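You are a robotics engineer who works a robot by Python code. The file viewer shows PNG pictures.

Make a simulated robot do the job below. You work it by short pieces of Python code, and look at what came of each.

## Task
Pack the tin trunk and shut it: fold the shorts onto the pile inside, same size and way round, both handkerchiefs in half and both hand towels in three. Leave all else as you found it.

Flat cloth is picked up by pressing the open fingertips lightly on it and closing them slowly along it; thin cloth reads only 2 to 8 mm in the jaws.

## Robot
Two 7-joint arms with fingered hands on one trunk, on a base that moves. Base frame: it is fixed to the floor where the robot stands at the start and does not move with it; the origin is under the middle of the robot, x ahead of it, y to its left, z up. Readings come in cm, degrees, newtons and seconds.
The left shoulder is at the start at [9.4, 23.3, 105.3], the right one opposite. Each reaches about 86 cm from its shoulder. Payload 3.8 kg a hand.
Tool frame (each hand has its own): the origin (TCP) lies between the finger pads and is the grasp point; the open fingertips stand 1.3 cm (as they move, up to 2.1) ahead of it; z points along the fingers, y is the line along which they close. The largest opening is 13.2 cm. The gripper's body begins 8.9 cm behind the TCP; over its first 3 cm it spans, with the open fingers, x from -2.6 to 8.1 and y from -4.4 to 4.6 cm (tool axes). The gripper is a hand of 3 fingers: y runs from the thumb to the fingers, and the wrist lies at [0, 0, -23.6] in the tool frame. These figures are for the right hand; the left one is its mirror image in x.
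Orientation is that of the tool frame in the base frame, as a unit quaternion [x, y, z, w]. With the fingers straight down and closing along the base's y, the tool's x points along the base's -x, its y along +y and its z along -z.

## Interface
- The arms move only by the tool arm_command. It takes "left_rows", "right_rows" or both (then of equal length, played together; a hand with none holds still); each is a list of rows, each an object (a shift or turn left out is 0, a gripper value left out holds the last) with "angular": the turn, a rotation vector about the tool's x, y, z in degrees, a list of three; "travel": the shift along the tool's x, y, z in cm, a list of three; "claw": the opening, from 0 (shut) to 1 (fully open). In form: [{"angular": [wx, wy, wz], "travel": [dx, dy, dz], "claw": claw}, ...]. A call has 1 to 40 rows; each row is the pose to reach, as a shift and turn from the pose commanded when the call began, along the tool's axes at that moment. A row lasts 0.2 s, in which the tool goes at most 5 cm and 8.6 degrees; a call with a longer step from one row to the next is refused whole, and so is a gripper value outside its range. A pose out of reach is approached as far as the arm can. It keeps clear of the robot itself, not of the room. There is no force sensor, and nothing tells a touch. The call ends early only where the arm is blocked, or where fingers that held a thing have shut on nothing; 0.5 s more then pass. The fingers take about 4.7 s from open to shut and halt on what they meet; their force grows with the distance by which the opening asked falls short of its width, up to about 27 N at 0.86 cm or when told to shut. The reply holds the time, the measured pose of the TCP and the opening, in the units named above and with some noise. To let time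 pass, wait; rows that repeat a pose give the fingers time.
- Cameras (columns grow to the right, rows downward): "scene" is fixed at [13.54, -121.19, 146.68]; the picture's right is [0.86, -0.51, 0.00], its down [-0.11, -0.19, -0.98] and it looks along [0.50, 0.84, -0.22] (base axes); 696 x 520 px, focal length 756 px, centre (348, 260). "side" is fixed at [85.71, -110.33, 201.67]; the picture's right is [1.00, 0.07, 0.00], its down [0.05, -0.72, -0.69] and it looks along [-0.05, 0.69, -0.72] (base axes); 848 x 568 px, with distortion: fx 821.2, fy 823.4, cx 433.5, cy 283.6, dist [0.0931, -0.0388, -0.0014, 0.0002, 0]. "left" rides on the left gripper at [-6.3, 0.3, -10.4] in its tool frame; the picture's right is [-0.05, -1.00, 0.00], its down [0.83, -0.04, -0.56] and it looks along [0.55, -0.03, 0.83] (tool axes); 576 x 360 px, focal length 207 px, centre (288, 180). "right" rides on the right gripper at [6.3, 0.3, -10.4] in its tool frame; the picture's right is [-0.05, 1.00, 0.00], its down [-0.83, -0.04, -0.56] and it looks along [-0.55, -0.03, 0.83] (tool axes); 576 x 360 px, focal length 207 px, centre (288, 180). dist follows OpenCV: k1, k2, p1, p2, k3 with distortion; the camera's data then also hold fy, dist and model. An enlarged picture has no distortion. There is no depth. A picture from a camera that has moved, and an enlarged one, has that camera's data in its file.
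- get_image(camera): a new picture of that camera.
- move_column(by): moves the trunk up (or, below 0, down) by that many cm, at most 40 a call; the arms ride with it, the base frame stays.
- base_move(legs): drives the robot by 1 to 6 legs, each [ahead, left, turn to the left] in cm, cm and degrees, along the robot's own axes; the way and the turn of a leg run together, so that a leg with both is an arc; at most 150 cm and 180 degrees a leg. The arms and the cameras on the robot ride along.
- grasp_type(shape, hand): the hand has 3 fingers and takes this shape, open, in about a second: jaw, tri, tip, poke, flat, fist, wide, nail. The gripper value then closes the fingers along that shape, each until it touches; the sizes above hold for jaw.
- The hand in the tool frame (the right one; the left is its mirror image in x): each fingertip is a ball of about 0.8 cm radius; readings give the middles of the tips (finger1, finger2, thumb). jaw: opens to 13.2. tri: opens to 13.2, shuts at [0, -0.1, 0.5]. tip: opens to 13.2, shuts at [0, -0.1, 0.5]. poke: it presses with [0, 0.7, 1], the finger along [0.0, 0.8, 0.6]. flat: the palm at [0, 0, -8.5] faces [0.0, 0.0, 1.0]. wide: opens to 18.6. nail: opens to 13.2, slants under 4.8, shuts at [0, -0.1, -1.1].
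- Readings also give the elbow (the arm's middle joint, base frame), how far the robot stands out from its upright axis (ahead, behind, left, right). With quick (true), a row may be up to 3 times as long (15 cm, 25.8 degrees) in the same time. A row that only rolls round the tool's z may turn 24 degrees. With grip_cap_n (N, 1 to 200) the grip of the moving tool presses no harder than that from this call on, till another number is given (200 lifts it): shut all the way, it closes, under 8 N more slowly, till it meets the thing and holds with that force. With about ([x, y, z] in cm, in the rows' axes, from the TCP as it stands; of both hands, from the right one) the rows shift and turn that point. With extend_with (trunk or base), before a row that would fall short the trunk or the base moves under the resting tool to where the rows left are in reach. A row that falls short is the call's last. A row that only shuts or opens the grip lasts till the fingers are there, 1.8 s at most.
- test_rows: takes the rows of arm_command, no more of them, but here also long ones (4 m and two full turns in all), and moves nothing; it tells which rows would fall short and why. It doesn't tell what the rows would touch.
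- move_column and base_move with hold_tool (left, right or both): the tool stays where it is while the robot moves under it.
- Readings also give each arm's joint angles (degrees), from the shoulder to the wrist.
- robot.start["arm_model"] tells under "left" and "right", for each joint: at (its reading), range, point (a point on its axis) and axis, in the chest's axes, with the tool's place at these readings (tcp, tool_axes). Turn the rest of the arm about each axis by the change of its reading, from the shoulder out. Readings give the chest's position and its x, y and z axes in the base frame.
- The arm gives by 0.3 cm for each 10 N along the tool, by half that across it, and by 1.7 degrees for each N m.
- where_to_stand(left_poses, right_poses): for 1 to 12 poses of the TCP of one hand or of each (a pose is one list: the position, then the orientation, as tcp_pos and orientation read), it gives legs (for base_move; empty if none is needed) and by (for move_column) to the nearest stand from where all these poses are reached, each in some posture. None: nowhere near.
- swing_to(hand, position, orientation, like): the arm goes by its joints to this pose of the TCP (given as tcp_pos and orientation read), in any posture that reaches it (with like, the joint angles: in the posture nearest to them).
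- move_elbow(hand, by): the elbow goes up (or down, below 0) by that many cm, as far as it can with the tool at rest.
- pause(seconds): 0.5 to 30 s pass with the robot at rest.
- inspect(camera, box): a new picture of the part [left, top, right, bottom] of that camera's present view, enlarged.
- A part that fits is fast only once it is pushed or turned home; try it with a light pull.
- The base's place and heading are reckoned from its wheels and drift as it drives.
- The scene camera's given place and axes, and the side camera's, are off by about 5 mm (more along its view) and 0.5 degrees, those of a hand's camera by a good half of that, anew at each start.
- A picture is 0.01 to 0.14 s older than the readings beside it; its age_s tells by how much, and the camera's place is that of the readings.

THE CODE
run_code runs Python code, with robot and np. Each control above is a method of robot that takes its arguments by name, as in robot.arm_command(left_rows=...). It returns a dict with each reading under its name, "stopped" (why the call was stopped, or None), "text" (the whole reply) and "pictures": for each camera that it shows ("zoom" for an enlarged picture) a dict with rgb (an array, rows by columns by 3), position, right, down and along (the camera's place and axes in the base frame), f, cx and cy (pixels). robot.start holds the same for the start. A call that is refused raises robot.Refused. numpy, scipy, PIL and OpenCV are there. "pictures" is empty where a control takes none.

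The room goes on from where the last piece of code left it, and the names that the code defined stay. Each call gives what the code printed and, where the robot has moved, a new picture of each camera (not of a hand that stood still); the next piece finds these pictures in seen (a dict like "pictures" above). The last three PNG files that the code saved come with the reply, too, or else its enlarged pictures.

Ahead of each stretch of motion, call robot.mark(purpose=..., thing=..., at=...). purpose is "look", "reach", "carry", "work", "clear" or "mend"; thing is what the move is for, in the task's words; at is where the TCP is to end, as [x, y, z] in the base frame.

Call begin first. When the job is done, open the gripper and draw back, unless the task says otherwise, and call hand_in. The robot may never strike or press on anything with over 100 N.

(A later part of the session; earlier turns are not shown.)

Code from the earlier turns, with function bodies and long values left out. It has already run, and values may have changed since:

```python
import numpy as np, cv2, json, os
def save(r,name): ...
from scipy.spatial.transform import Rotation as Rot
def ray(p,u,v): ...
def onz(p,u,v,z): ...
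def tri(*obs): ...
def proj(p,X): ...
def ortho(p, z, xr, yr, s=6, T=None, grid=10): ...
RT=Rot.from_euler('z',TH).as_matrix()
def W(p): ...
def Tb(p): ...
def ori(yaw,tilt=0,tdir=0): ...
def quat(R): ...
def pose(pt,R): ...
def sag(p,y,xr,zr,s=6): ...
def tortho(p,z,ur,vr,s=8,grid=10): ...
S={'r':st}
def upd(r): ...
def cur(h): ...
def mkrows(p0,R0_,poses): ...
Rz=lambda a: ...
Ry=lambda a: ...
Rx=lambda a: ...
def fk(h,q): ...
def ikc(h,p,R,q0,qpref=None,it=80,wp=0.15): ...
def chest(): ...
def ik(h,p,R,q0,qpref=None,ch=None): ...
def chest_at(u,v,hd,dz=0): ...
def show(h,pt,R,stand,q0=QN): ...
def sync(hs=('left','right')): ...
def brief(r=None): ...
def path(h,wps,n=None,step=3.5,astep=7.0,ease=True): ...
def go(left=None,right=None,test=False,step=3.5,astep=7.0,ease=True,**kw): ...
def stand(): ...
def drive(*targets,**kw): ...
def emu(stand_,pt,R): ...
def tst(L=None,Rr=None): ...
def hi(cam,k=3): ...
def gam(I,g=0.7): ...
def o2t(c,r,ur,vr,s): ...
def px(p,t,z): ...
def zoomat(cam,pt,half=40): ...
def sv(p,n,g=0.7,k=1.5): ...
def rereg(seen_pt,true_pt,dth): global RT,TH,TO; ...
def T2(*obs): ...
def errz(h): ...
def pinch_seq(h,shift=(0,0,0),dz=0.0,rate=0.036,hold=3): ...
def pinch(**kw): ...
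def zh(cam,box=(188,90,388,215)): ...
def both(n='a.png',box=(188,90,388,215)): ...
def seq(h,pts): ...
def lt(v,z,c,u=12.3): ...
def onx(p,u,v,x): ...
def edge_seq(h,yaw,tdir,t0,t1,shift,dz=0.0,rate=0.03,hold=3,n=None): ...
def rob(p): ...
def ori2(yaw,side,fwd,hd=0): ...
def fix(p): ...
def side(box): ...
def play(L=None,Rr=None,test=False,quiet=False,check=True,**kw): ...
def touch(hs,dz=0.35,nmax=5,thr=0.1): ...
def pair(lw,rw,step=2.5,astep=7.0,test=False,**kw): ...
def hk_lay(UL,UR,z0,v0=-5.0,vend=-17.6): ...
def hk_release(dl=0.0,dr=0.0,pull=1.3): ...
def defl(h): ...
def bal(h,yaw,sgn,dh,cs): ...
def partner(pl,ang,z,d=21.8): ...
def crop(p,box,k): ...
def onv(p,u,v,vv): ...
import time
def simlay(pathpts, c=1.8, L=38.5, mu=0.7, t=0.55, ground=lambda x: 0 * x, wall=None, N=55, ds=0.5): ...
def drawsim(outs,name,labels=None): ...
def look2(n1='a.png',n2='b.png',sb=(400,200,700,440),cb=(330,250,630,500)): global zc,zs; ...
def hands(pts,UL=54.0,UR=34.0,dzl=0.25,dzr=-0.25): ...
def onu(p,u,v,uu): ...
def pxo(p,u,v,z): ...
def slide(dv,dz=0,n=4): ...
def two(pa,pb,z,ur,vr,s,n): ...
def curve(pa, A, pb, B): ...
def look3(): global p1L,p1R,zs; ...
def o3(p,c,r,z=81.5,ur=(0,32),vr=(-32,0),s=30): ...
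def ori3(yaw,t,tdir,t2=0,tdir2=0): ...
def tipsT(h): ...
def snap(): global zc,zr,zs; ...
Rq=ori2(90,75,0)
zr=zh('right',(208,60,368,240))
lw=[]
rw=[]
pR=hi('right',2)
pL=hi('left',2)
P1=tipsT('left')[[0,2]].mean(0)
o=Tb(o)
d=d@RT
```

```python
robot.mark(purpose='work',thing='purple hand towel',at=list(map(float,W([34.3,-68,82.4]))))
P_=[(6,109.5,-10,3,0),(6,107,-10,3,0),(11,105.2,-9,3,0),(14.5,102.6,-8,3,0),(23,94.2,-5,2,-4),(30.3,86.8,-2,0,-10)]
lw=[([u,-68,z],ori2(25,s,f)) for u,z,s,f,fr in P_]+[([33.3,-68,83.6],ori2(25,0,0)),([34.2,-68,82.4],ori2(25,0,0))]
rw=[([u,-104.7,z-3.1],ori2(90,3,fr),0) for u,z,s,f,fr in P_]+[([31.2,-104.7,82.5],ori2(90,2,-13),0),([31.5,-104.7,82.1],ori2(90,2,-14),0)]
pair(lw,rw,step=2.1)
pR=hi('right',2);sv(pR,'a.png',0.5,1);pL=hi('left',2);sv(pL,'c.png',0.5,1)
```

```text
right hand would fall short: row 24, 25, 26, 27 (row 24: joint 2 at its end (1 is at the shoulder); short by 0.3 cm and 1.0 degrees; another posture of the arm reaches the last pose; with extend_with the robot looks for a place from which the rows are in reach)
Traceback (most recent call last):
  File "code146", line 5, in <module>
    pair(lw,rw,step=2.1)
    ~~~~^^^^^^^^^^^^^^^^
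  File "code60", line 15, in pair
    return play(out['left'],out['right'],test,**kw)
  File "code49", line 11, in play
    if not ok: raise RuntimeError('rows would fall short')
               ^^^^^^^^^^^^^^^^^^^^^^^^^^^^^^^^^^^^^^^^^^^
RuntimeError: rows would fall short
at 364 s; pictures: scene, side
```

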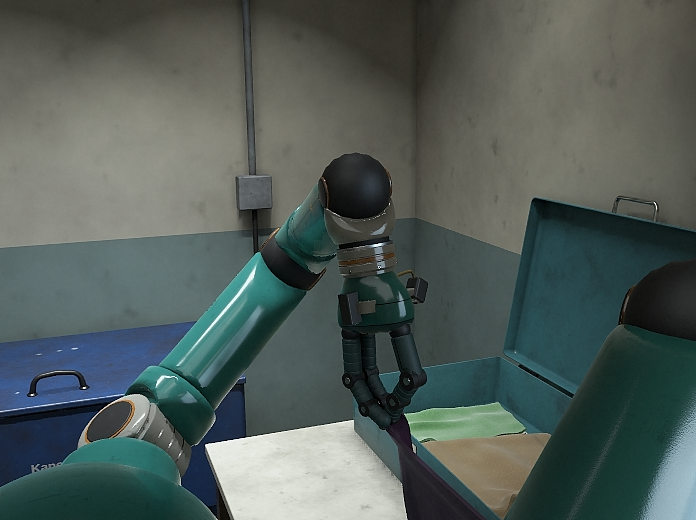

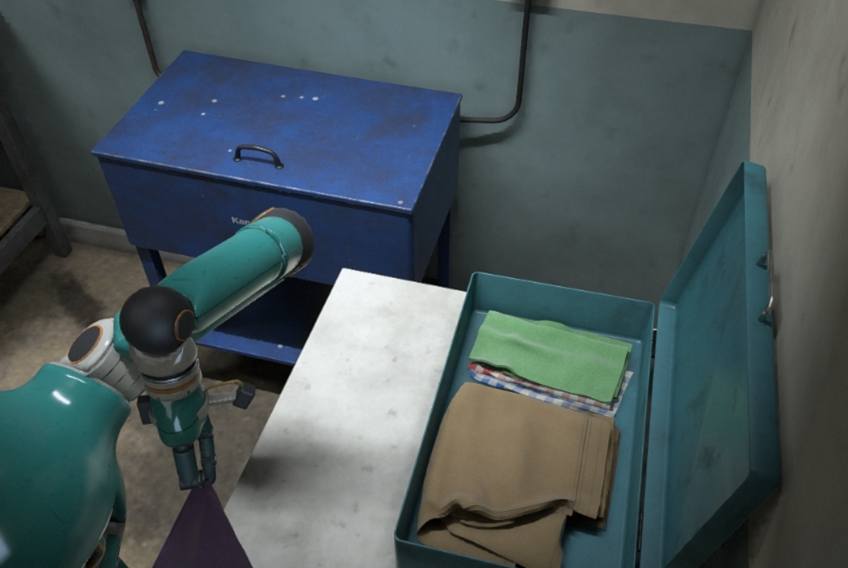

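```python
print(Tb(S['r']['right_elbow']).round(1),Tb(S['r']['left_elbow']).round(1),stand())
print([j['range'] for j in robot.start['arm_model']['right']['joints']] if 'joints' in robot.start['arm_model']['right'] else robot.start['arm_model']['right'])
for fr_,sd in((0,3),(0,15),(-6,15)):
    rw=[([u,-104.7,z-3.1],ori2(90,3+(sd-3)*i/5,fr_*i/5),0) for i,(u,z,s,f,fr) in enumerate(P_)]+[([31.2,-104.7,82.5],ori2(90,sd,fr_),0),([31.5,-104.7,82.1],ori2(90,sd,fr_),0)]
    pair(lw,rw,step=2.1,test=True)
```

```text
[ -15.  -121.1  123.8] [  7.8 -36.3 123.9] [-24.7 -72.6   0.1]
{'at': [27.01, 146.44, 50.2, 90.12, -26.98, 113.77, 141.13], 'range': [[-66.0, 170.0], [-23.0, 147.0], [-147.0, 147.0], [2.0, 144.0], [-164.0, 164.0], [-115.0, 115.0], [-172.0, 172.0]], 'point': [[2.0, -17.39, 0.0], [2.93, -24.23, 0.21], [0.15, -29.77, 7.63], [-5.45, -40.62, 26.85], [-3.43, -35.57, 35.2], [2.65, -21.24, 48.13], [5.35, -21.19, 43.34]], 'axis': [[0.0, -0.9553, 0.2955], [-0.8909, -0.1342, -0.4338], [-0.2873, -0.5733, 0.7673], [-0.9096, 0.4143, -0.031], [0.3008, 0.7081, 0.6389], [-0.6806, 0.6286, -0.3764], [0.4902, 0.0089, -0.8715]], 'slides': [False, False, False, False, False, False, False], 'tcp': [14.24, -21.02, 27.53], 'tool_axes': [[-0.8716, 0.0015, -0.4902], [-0.0031, 1.0, 0.0085], [0.4902, 0.0089, -0.8715]]}
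every row is in reach
every row is in reach
every row is in reach
at 364 s; pictures: scene, side
```

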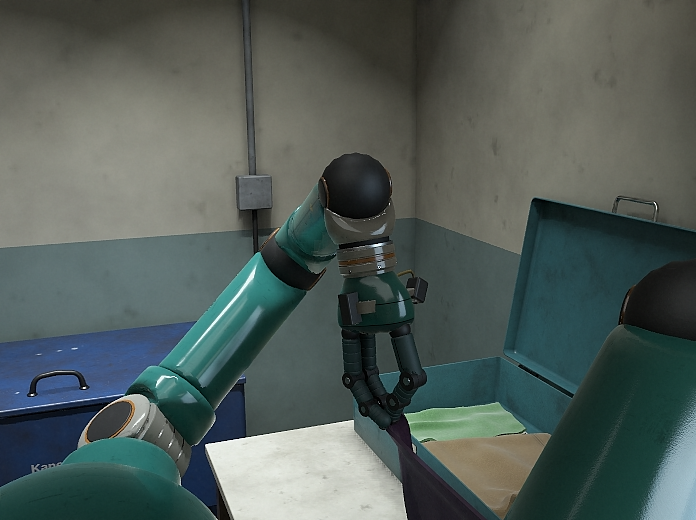

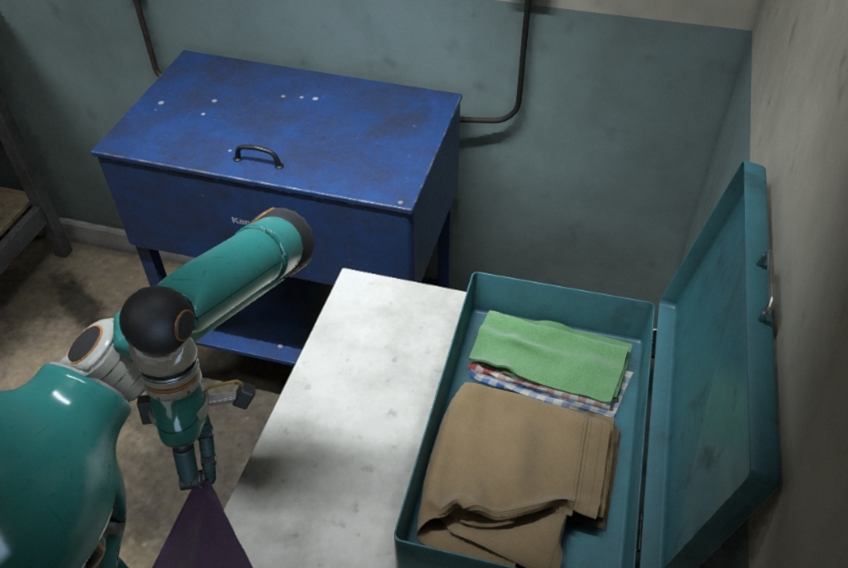

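```python
rw=[([u,-104.7,z-3.1],ori2(90,3+0.6*i,0),0) for i,(u,z,s,f,fr) in enumerate(P_)]+[([31.2,-104.7,82.5],ori2(90,6,0),0),([31.5,-104.7,82.1],ori2(90,6,0),0)]
pair(lw,rw,step=2.1)
pR=hi('right',2);sv(pR,'a.png',0.5,1);pL=hi('left',2);sv(pL,'c.png',0.5,1)
```

```text
left T [ 34.23 -68.08  82.5 ] err [ 0.03 -0.08  0.1 ] gap 0.03 q [120.8  40.  -81.1  73.  -83.2  87.1  -6.3]
right T [  31.48 -104.67   82.13] err [-0.02  0.03  0.03] gap 0.0 q [-38.2 143.8  50.8  78.8 -51.6  65.2  19.5]
at 370 s; pictures: scene, right, left, side, a.png, c.png
```

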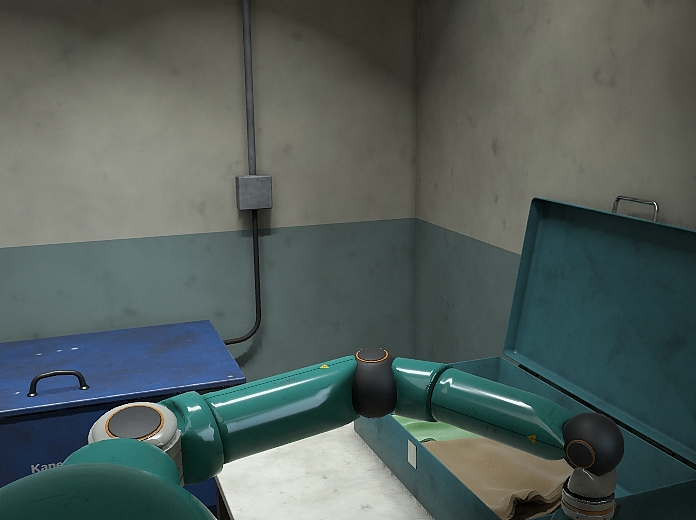

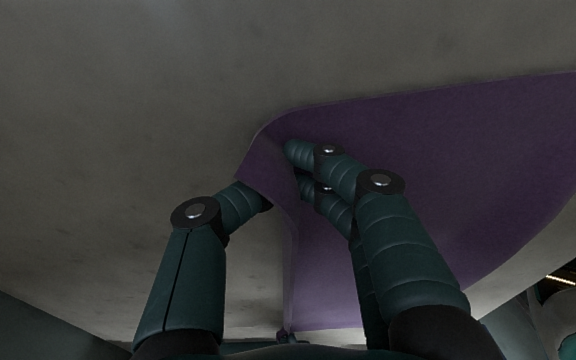

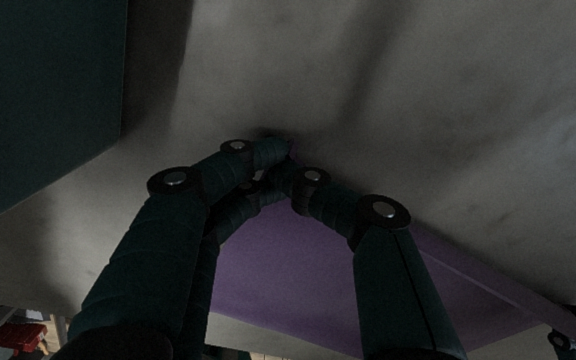

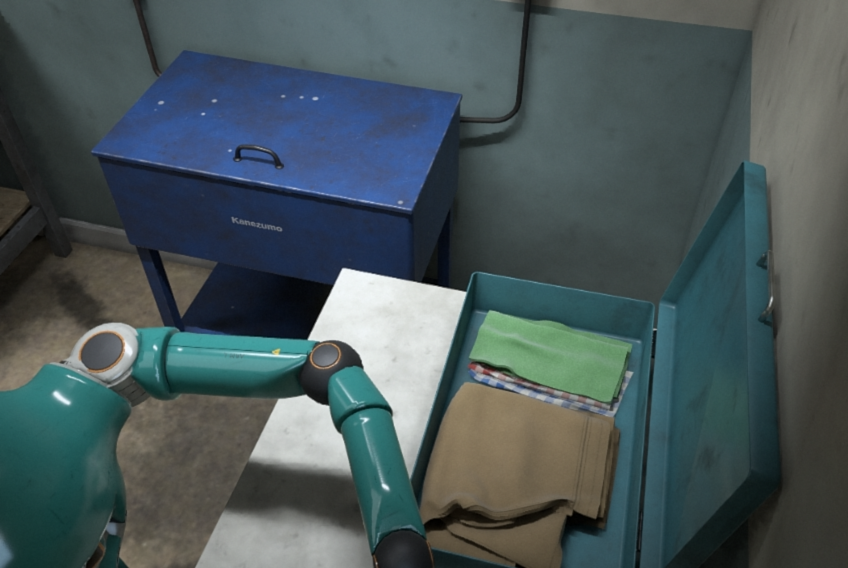

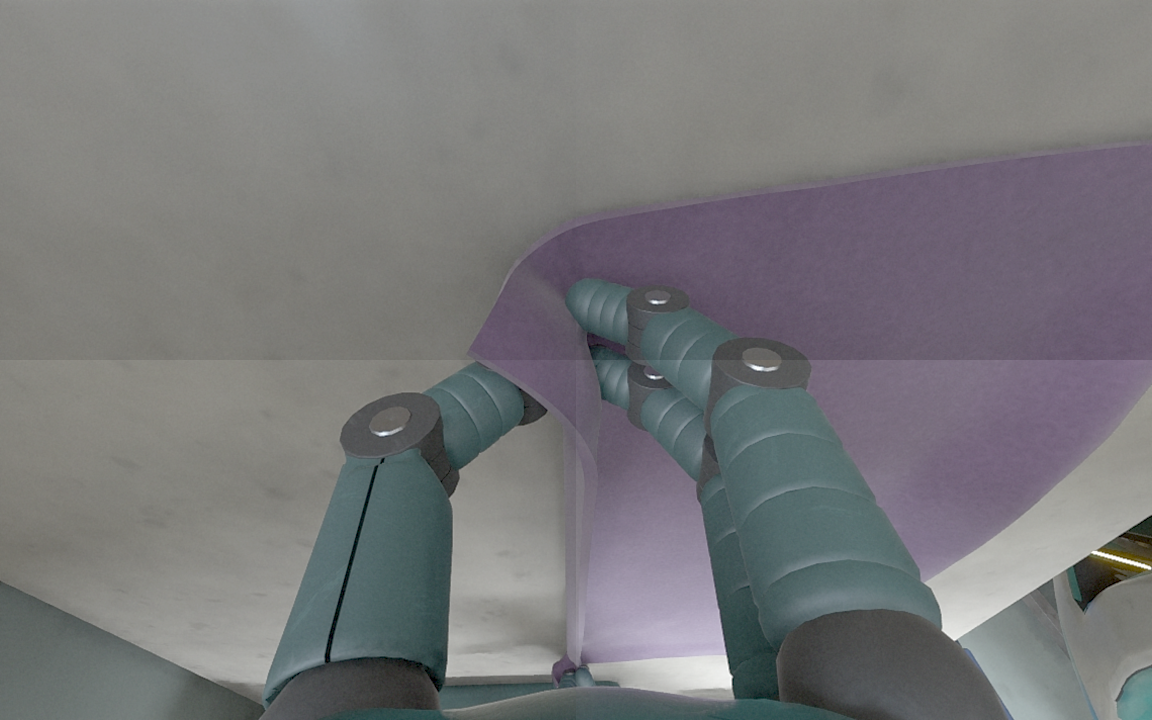

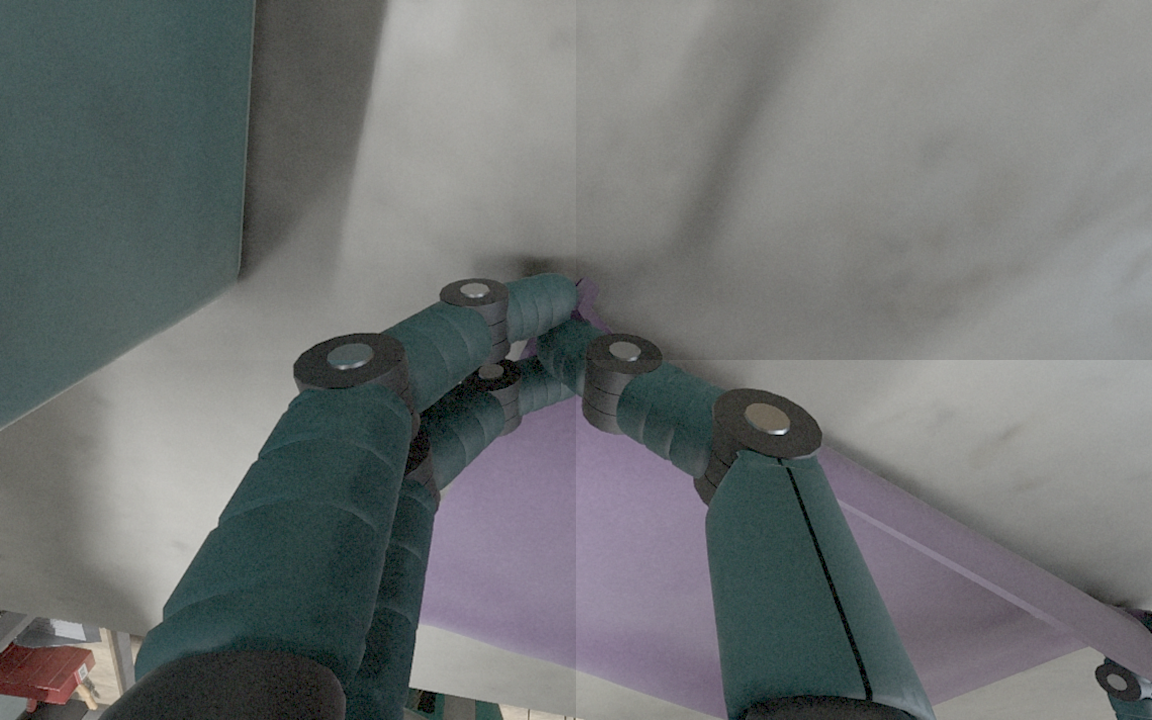

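```python
robot.mark(purpose='clear',thing='purple hand towel',at=list(map(float,W([31,-70,93]))))
Lp=[(34.4,-68,82.4,25,0),(34.6,-68,82.4,25,.14),(34.9,-68,82.5,25,.2),(35.3,-68,82.9,24,.24),(35.6,-68,83.8,22,.27),(35.6,-68.2,85.3,19,.3),(35.2,-68.5,87,16,.3),(34.5,-68.8,89,12,.3),(33.6,-69,91,8,.3),(32.8,-69.2,92.5,4,.3),(32.5,-69.3,93,2,.3)]
Rp=[(31.7,82.0,0),(32.1,82.0,.14),(32.8,82.0,.17),(33.6,82.0,.17),(34.4,82.1,.17),(35.2,82.4,.17),(35.6,83.5,.18),(35.2,86,.22),(33.8,89.5,.26),(32,93,.3),(31,95,.33)]
play(seq('left',[([u,v,z],ori2(y,0,0),c) for u,v,z,y,c in Lp]),seq('right',[([u,-104.7,z],ori2(90,6,min(8,max(0,(u-32)*2.5))),c) for u,z,c in Rp]))
pR=hi('right',2);pL=hi('left',3)
gam(tortho(pL,80.5,(-3,42),(-115,-55),17,5),0.5).save('a.png');gam(tortho(pR,80.5,(-3,42),(-115,-55),17,5),0.5).save('b.png')
```

```text
left T [ 32.5  -69.37  93.06] err [ 0.   -0.07  0.06] gap 3.85 q [129.   40.8 -75.9  73.1 -78.5  96.9 -26.9]
right T [  30.97 -104.78   94.98] err [-0.03 -0.08 -0.02] gap 4.41 q [-25.1 141.8  53.2  74.1 -49.9  82.7  19.8]
at 372 s; pictures: scene, right, left, side, a.png, b.png
```

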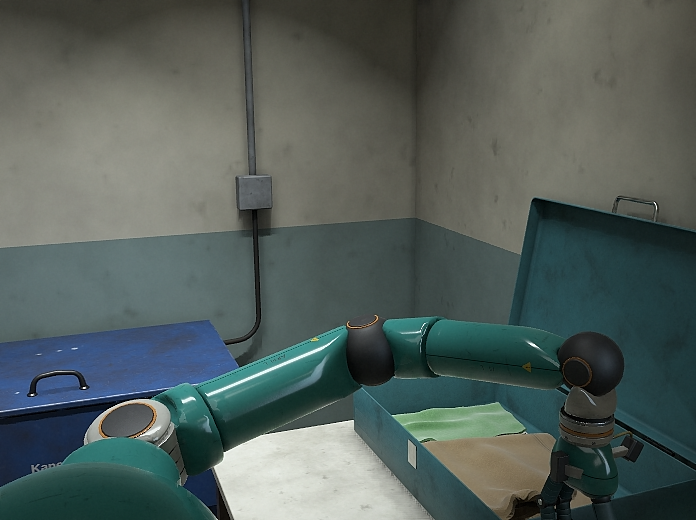

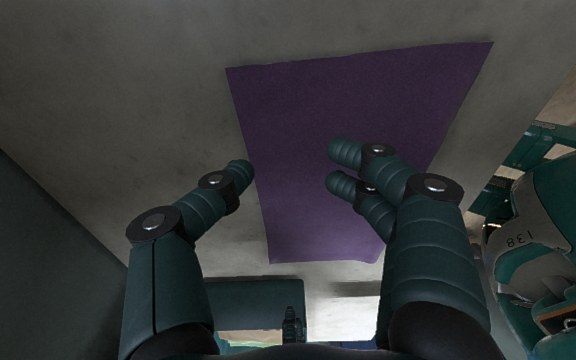

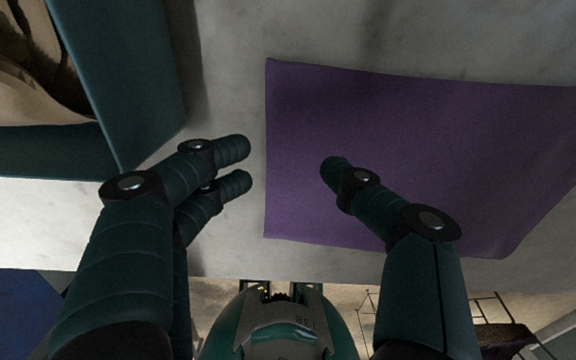

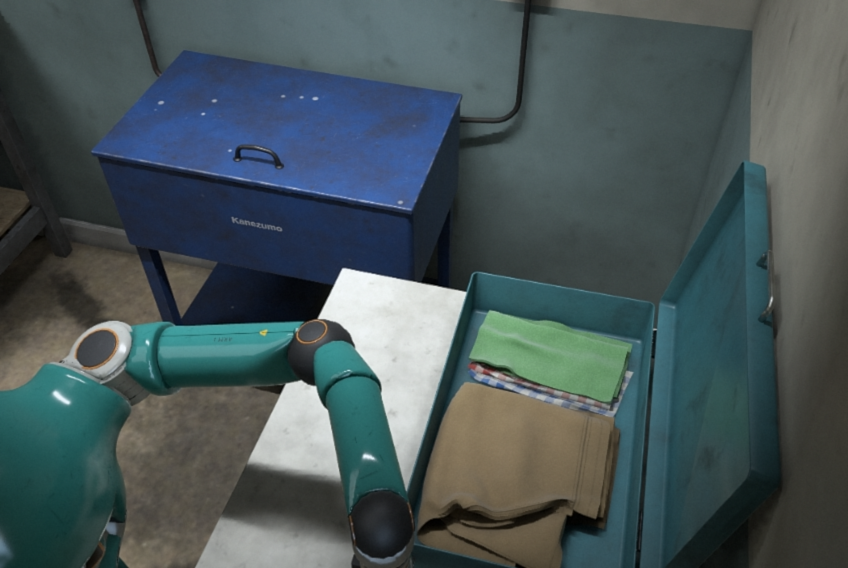

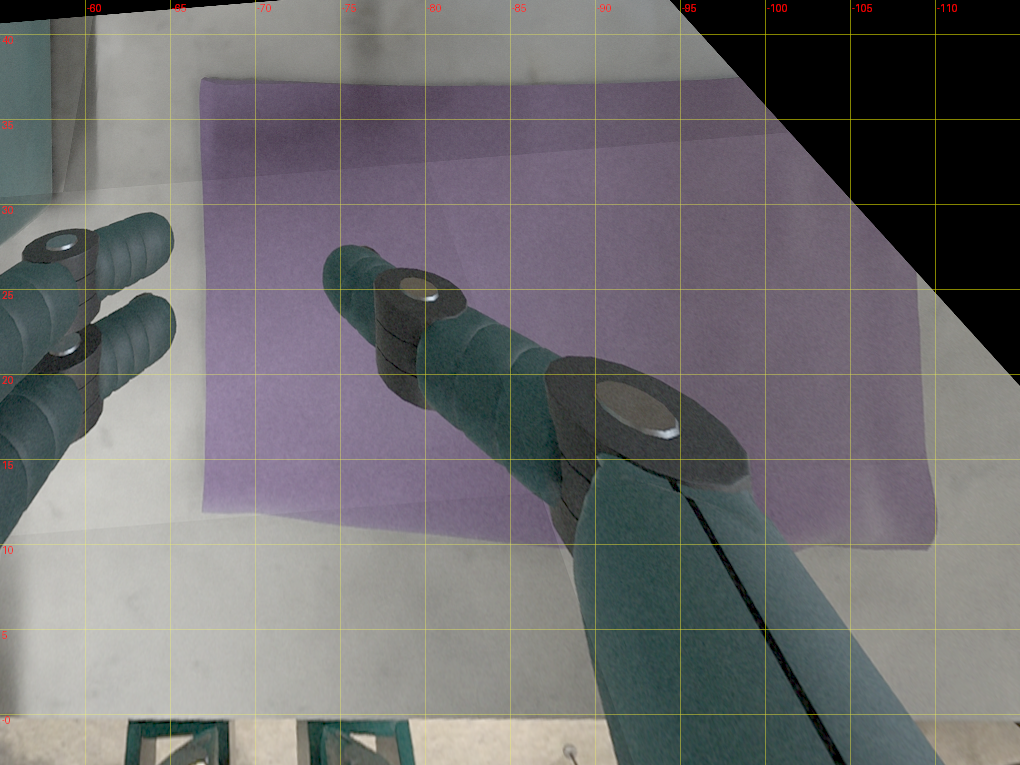

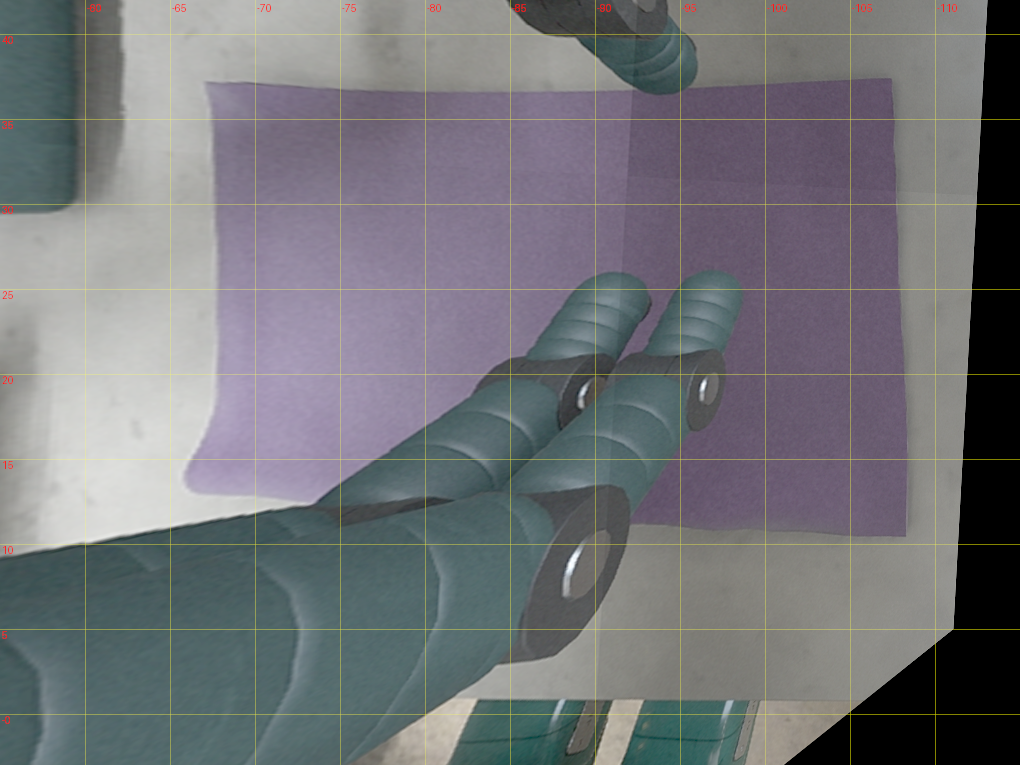

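```python
robot.mark(purpose='reach',thing='purple hand towel',at=list(map(float,W([14.5,-69,81.3]))))
Rt=ori2(180,0,0)
r=upd(robot.swing_to(hand='right',position=list(map(float,W([13.5,-70.5,92.5]))),orientation=list(map(float,Rot.from_matrix(Rt).as_quat())),like=[135,50,-70,108,-68,85,-5]))
print(r['stopped']);sync(['right']);brief()
pR=hi('right',3);gam(tortho(pR,80.5,(3,25),(-80,-58),40,1),0.5).save('a.png');sv(pR,'b.png',0.5,0.7)
```

```text
None
left T [ 32.49 -69.35  93.06] err [-0.01 -0.05  0.06] gap 3.85 q [129.6  40.9 -76.7  73.1 -77.9  96.5 -27. ]
right T [ 13.43 -70.53  92.56] err [0. 0. 0.] gap 4.41 q [134.6  43.9 -75.6 111.8 -70.3  89.1   8.3]
at 378 s; pictures: scene, right, side, a.png, b.png
```

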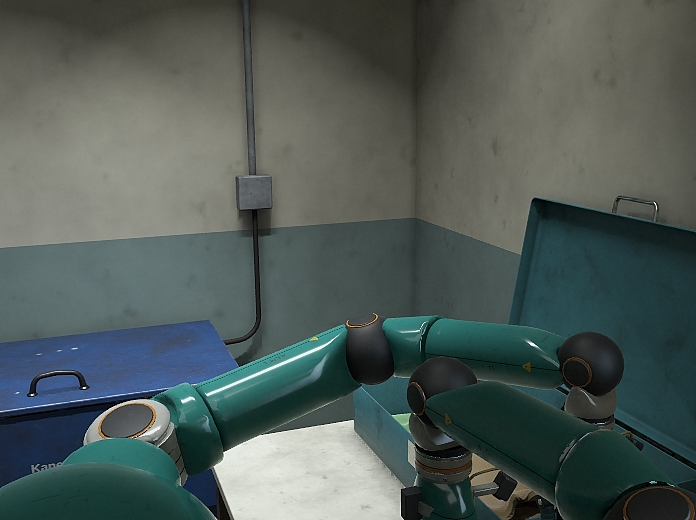

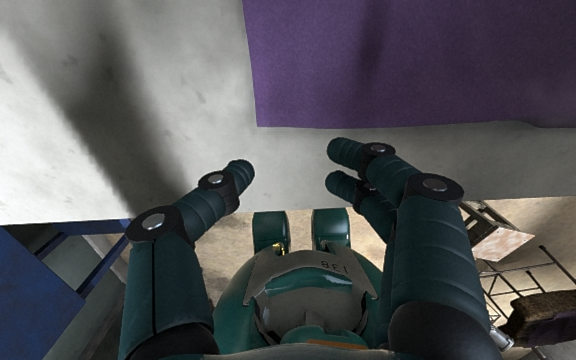

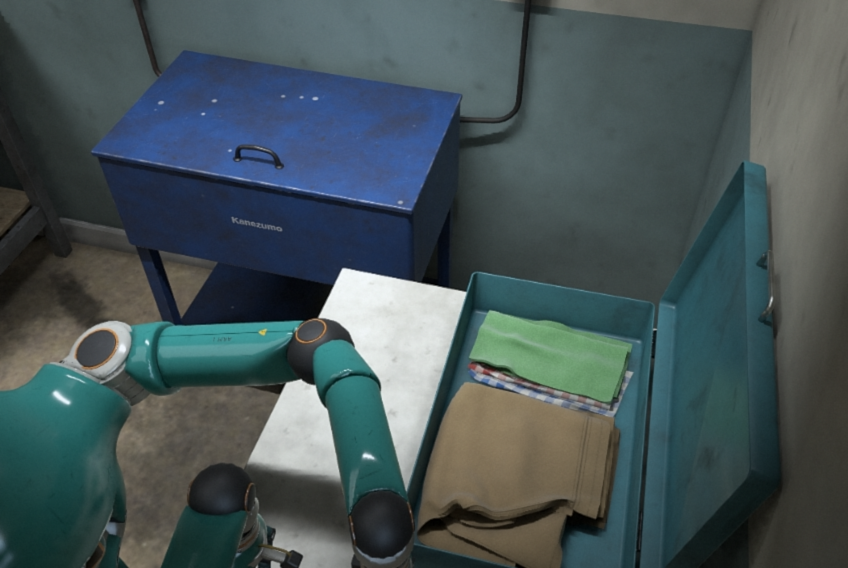

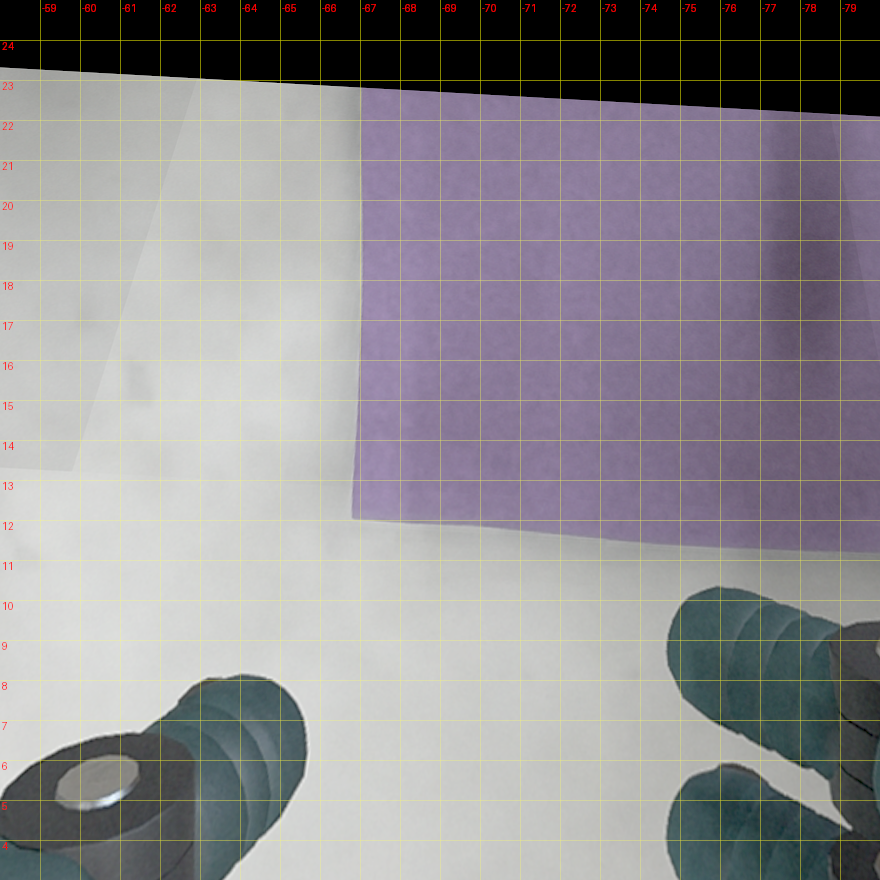

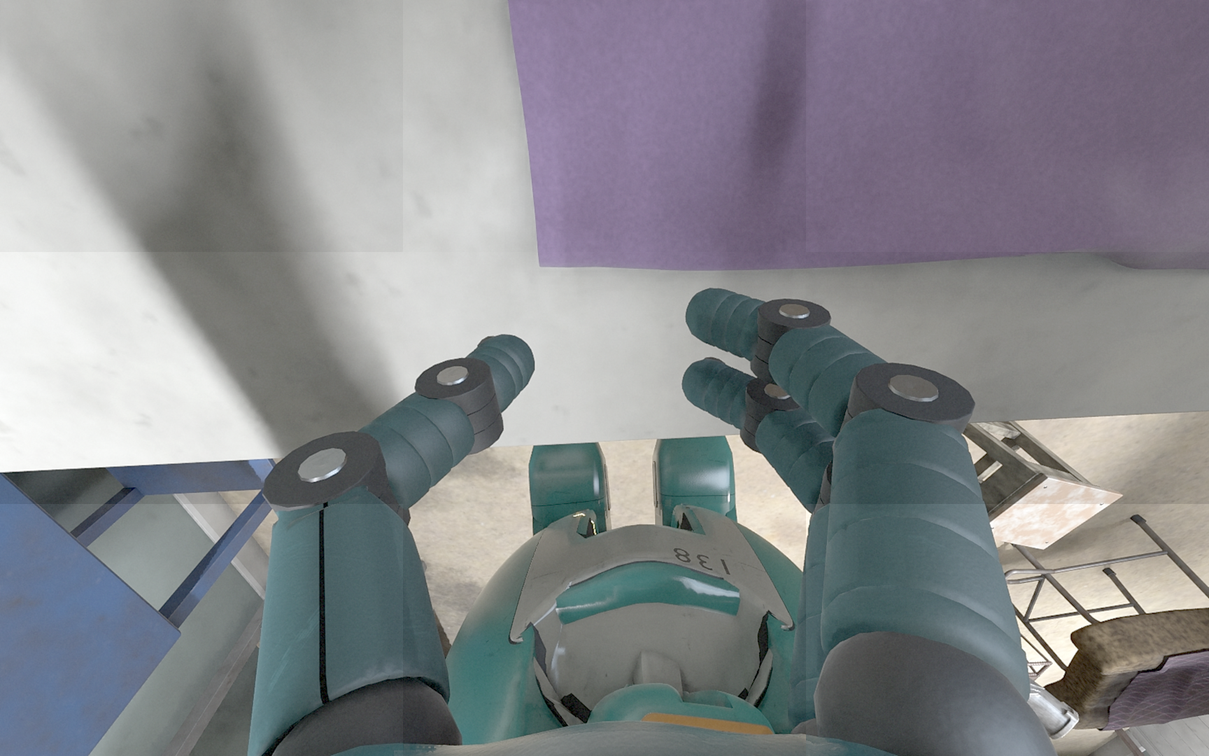

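```python
lw=[([34.6,-68.7,85],ori(0,2.5,-90),.33),([34.6,-68.7,81.6],None)]
rw=[([15.2,-68.8,85],ori(180,4.5,-90),.33),([15.2,-68.8,81.2],None)]
pair(lw,rw,step=2.0,quiet=True);touch(['left','right'],dz=0.3,thr=0.2);print(defl('left'),defl('right'),tipsT('left').round(1),tipsT('right').round(1));both('a.png')
```

```text
left T [ 34.66 -68.72  81.6 ] err [ 0.06 -0.02  0.3 ] gap 4.41 q [118.6  39.8 -79.2  72.7 -84.5  85.2 -31.4]
right T [ 15.25 -68.71  81.23] err [0.05 0.09 0.33] gap 4.44 q [125.9  34.6 -84.6 106.5 -82.8  84.6   8.4]
[-0.2 -0.3 -0.2] [ 0.2 -0.  -0.2] [[ 35.8 -65.8  81. ]
 [ 33.4 -65.9  81. ]
 [ 34.6 -71.8  81.2]] [[ 16.6 -71.7  81. ]
 [ 14.1 -71.7  81. ]
 [ 15.2 -65.7  80.7]]
at 381 s; pictures: scene, right, left, side, a.png
```

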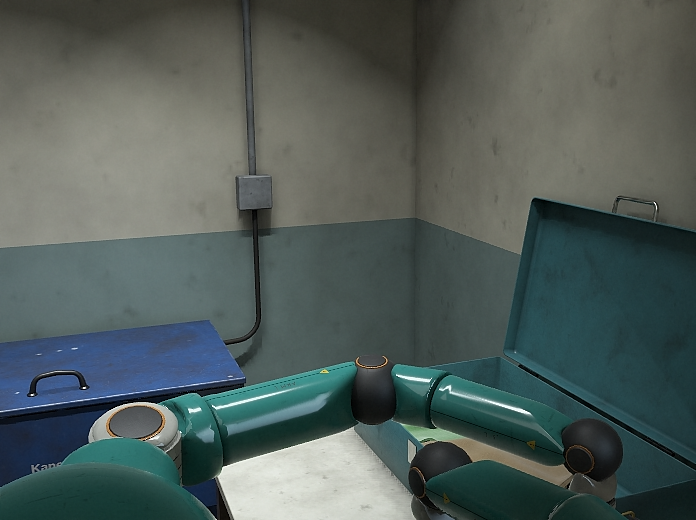

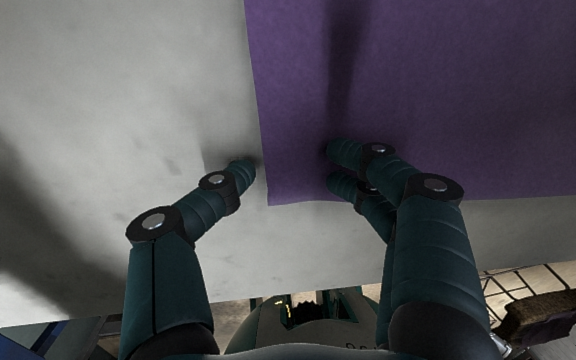

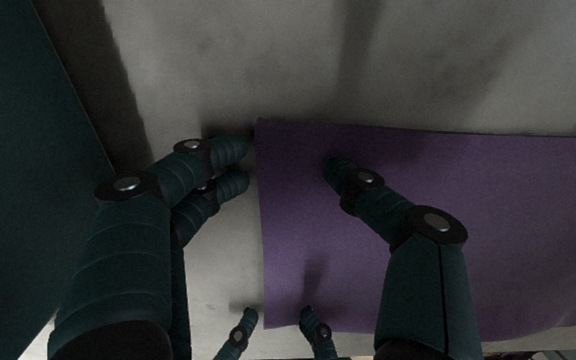

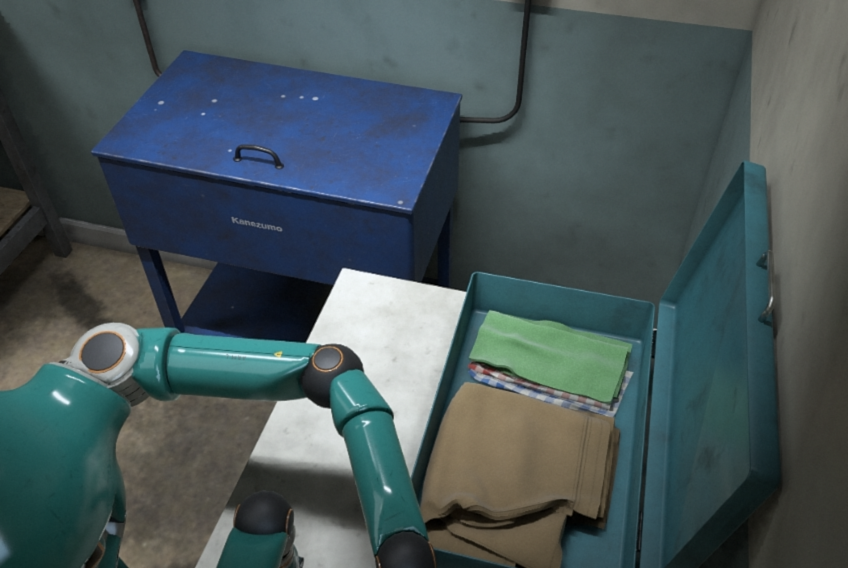

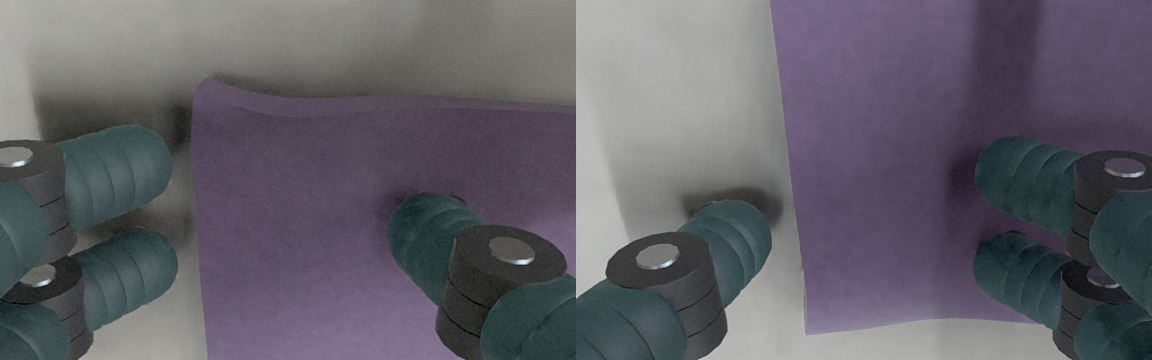

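```python
L=edge_seq('left',0,-90,1.3,2.8,0.8,dz=-0.03,n=8,hold=2);Rr=edge_seq('right',180,-90,3.5,6,0.8,dz=-0.03,n=8,hold=2)
pl_=Tb(L[-1][0]);pr_=Tb(Rr[-1][0])
L+=seq('left',[(pl_+[0,-0.15*z,z],ori(0,2.8,-90),0) for z in (0.8,2,3.4,4.3)]);Rr+=seq('right',[(pr_+[0,-0.15*z,z],ori(180,6-z,-90),0) for z in (0.8,2,3.4,4.3)])
play(L,Rr);print(S['r']['left_fingertips'],S['r']['right_fingertips']);both('a.png',(168,70,408,250))
```

```text
left T [ 34.61 -70.25  85.62] err [ 0.01 -0.11  0.05] gap 1.12 q [121.6  38.3 -77.6  70.4 -82.4  88.3 -31.3]
right T [ 15.28 -70.29  85.17] err [ 0.08 -0.05  0.  ] gap 1.19 q [127.6  40.3 -81.5 110.3 -79.5  85.1   7.1]
[[-1.19, 0.74, 0.15], [1.22, 0.8, 0.25], [-0.03, -0.88, 0.13]] [[1.22, 0.95, 0.3], [-1.15, 1.01, 0.22], [0.02, -1.01, 0.2]]
at 385 s; pictures: scene, right, left, side, a.png
```

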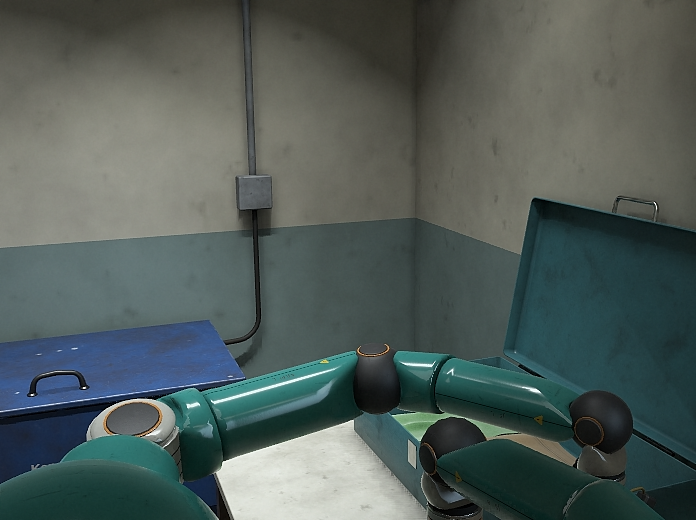

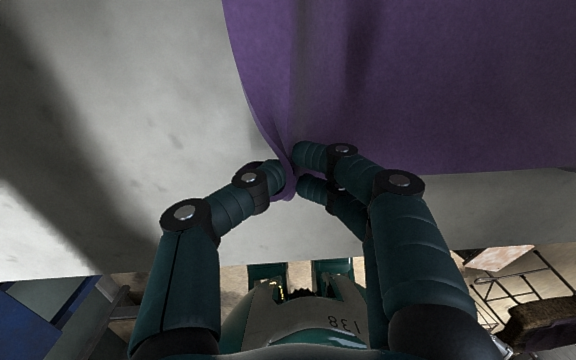

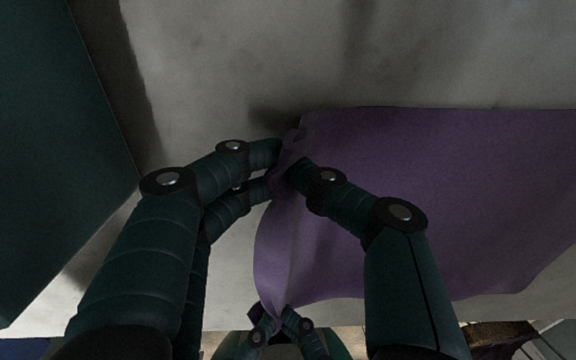

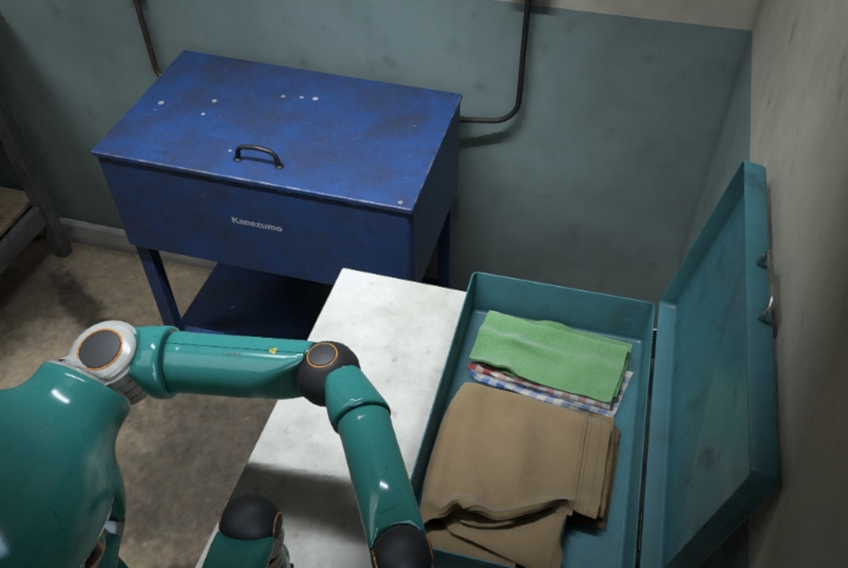

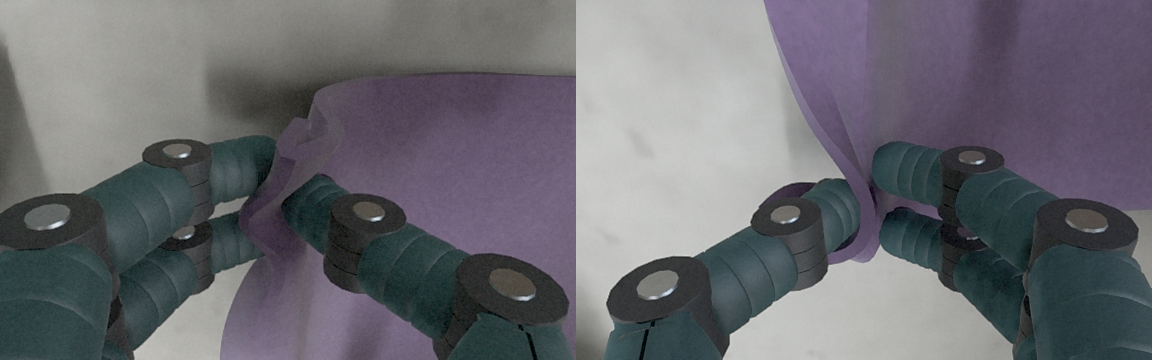

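```python
robot.mark(purpose='carry',thing='purple hand towel',at=list(map(float,W([55.5,-8,124.5]))))
lw=[([34,-75,98],ori2(0,-4,8)),([32.5,-77,114],ori2(0,-8,22)),([31,-70,131.8],ori2(0,-10,40))]
rw=[([14.6,-75,97.5],ori2(180,10,0)),([13.1,-77,113.5],ori2(180,26,3)),([11.6,-70,131.3],ori2(180,44,7))]
pair(lw,rw,step=3.0)
zs=fix(robot.get_image(camera='side')['pictures']['side']);pR=hi('right',2);sv(pR,'a.png',0.5,1);pL=hi('left',2);sv(pL,'c.png',0.5,1)
```

```text
left T [ 30.74 -70.08 132.05] err [-0.26 -0.08  0.25] gap 1.08 q [163.8  43.4 -67.4  59.  -88.2 101.1 -39.2]
right T [ 11.79 -70.09 131.34] err [ 0.19 -0.09  0.04] gap 0.94 q [154.9  57.6 -50.6  82.9 -49.7  89.7  -6.3]
at 390 s; pictures: scene, right, left, side, a.png, c.png
```

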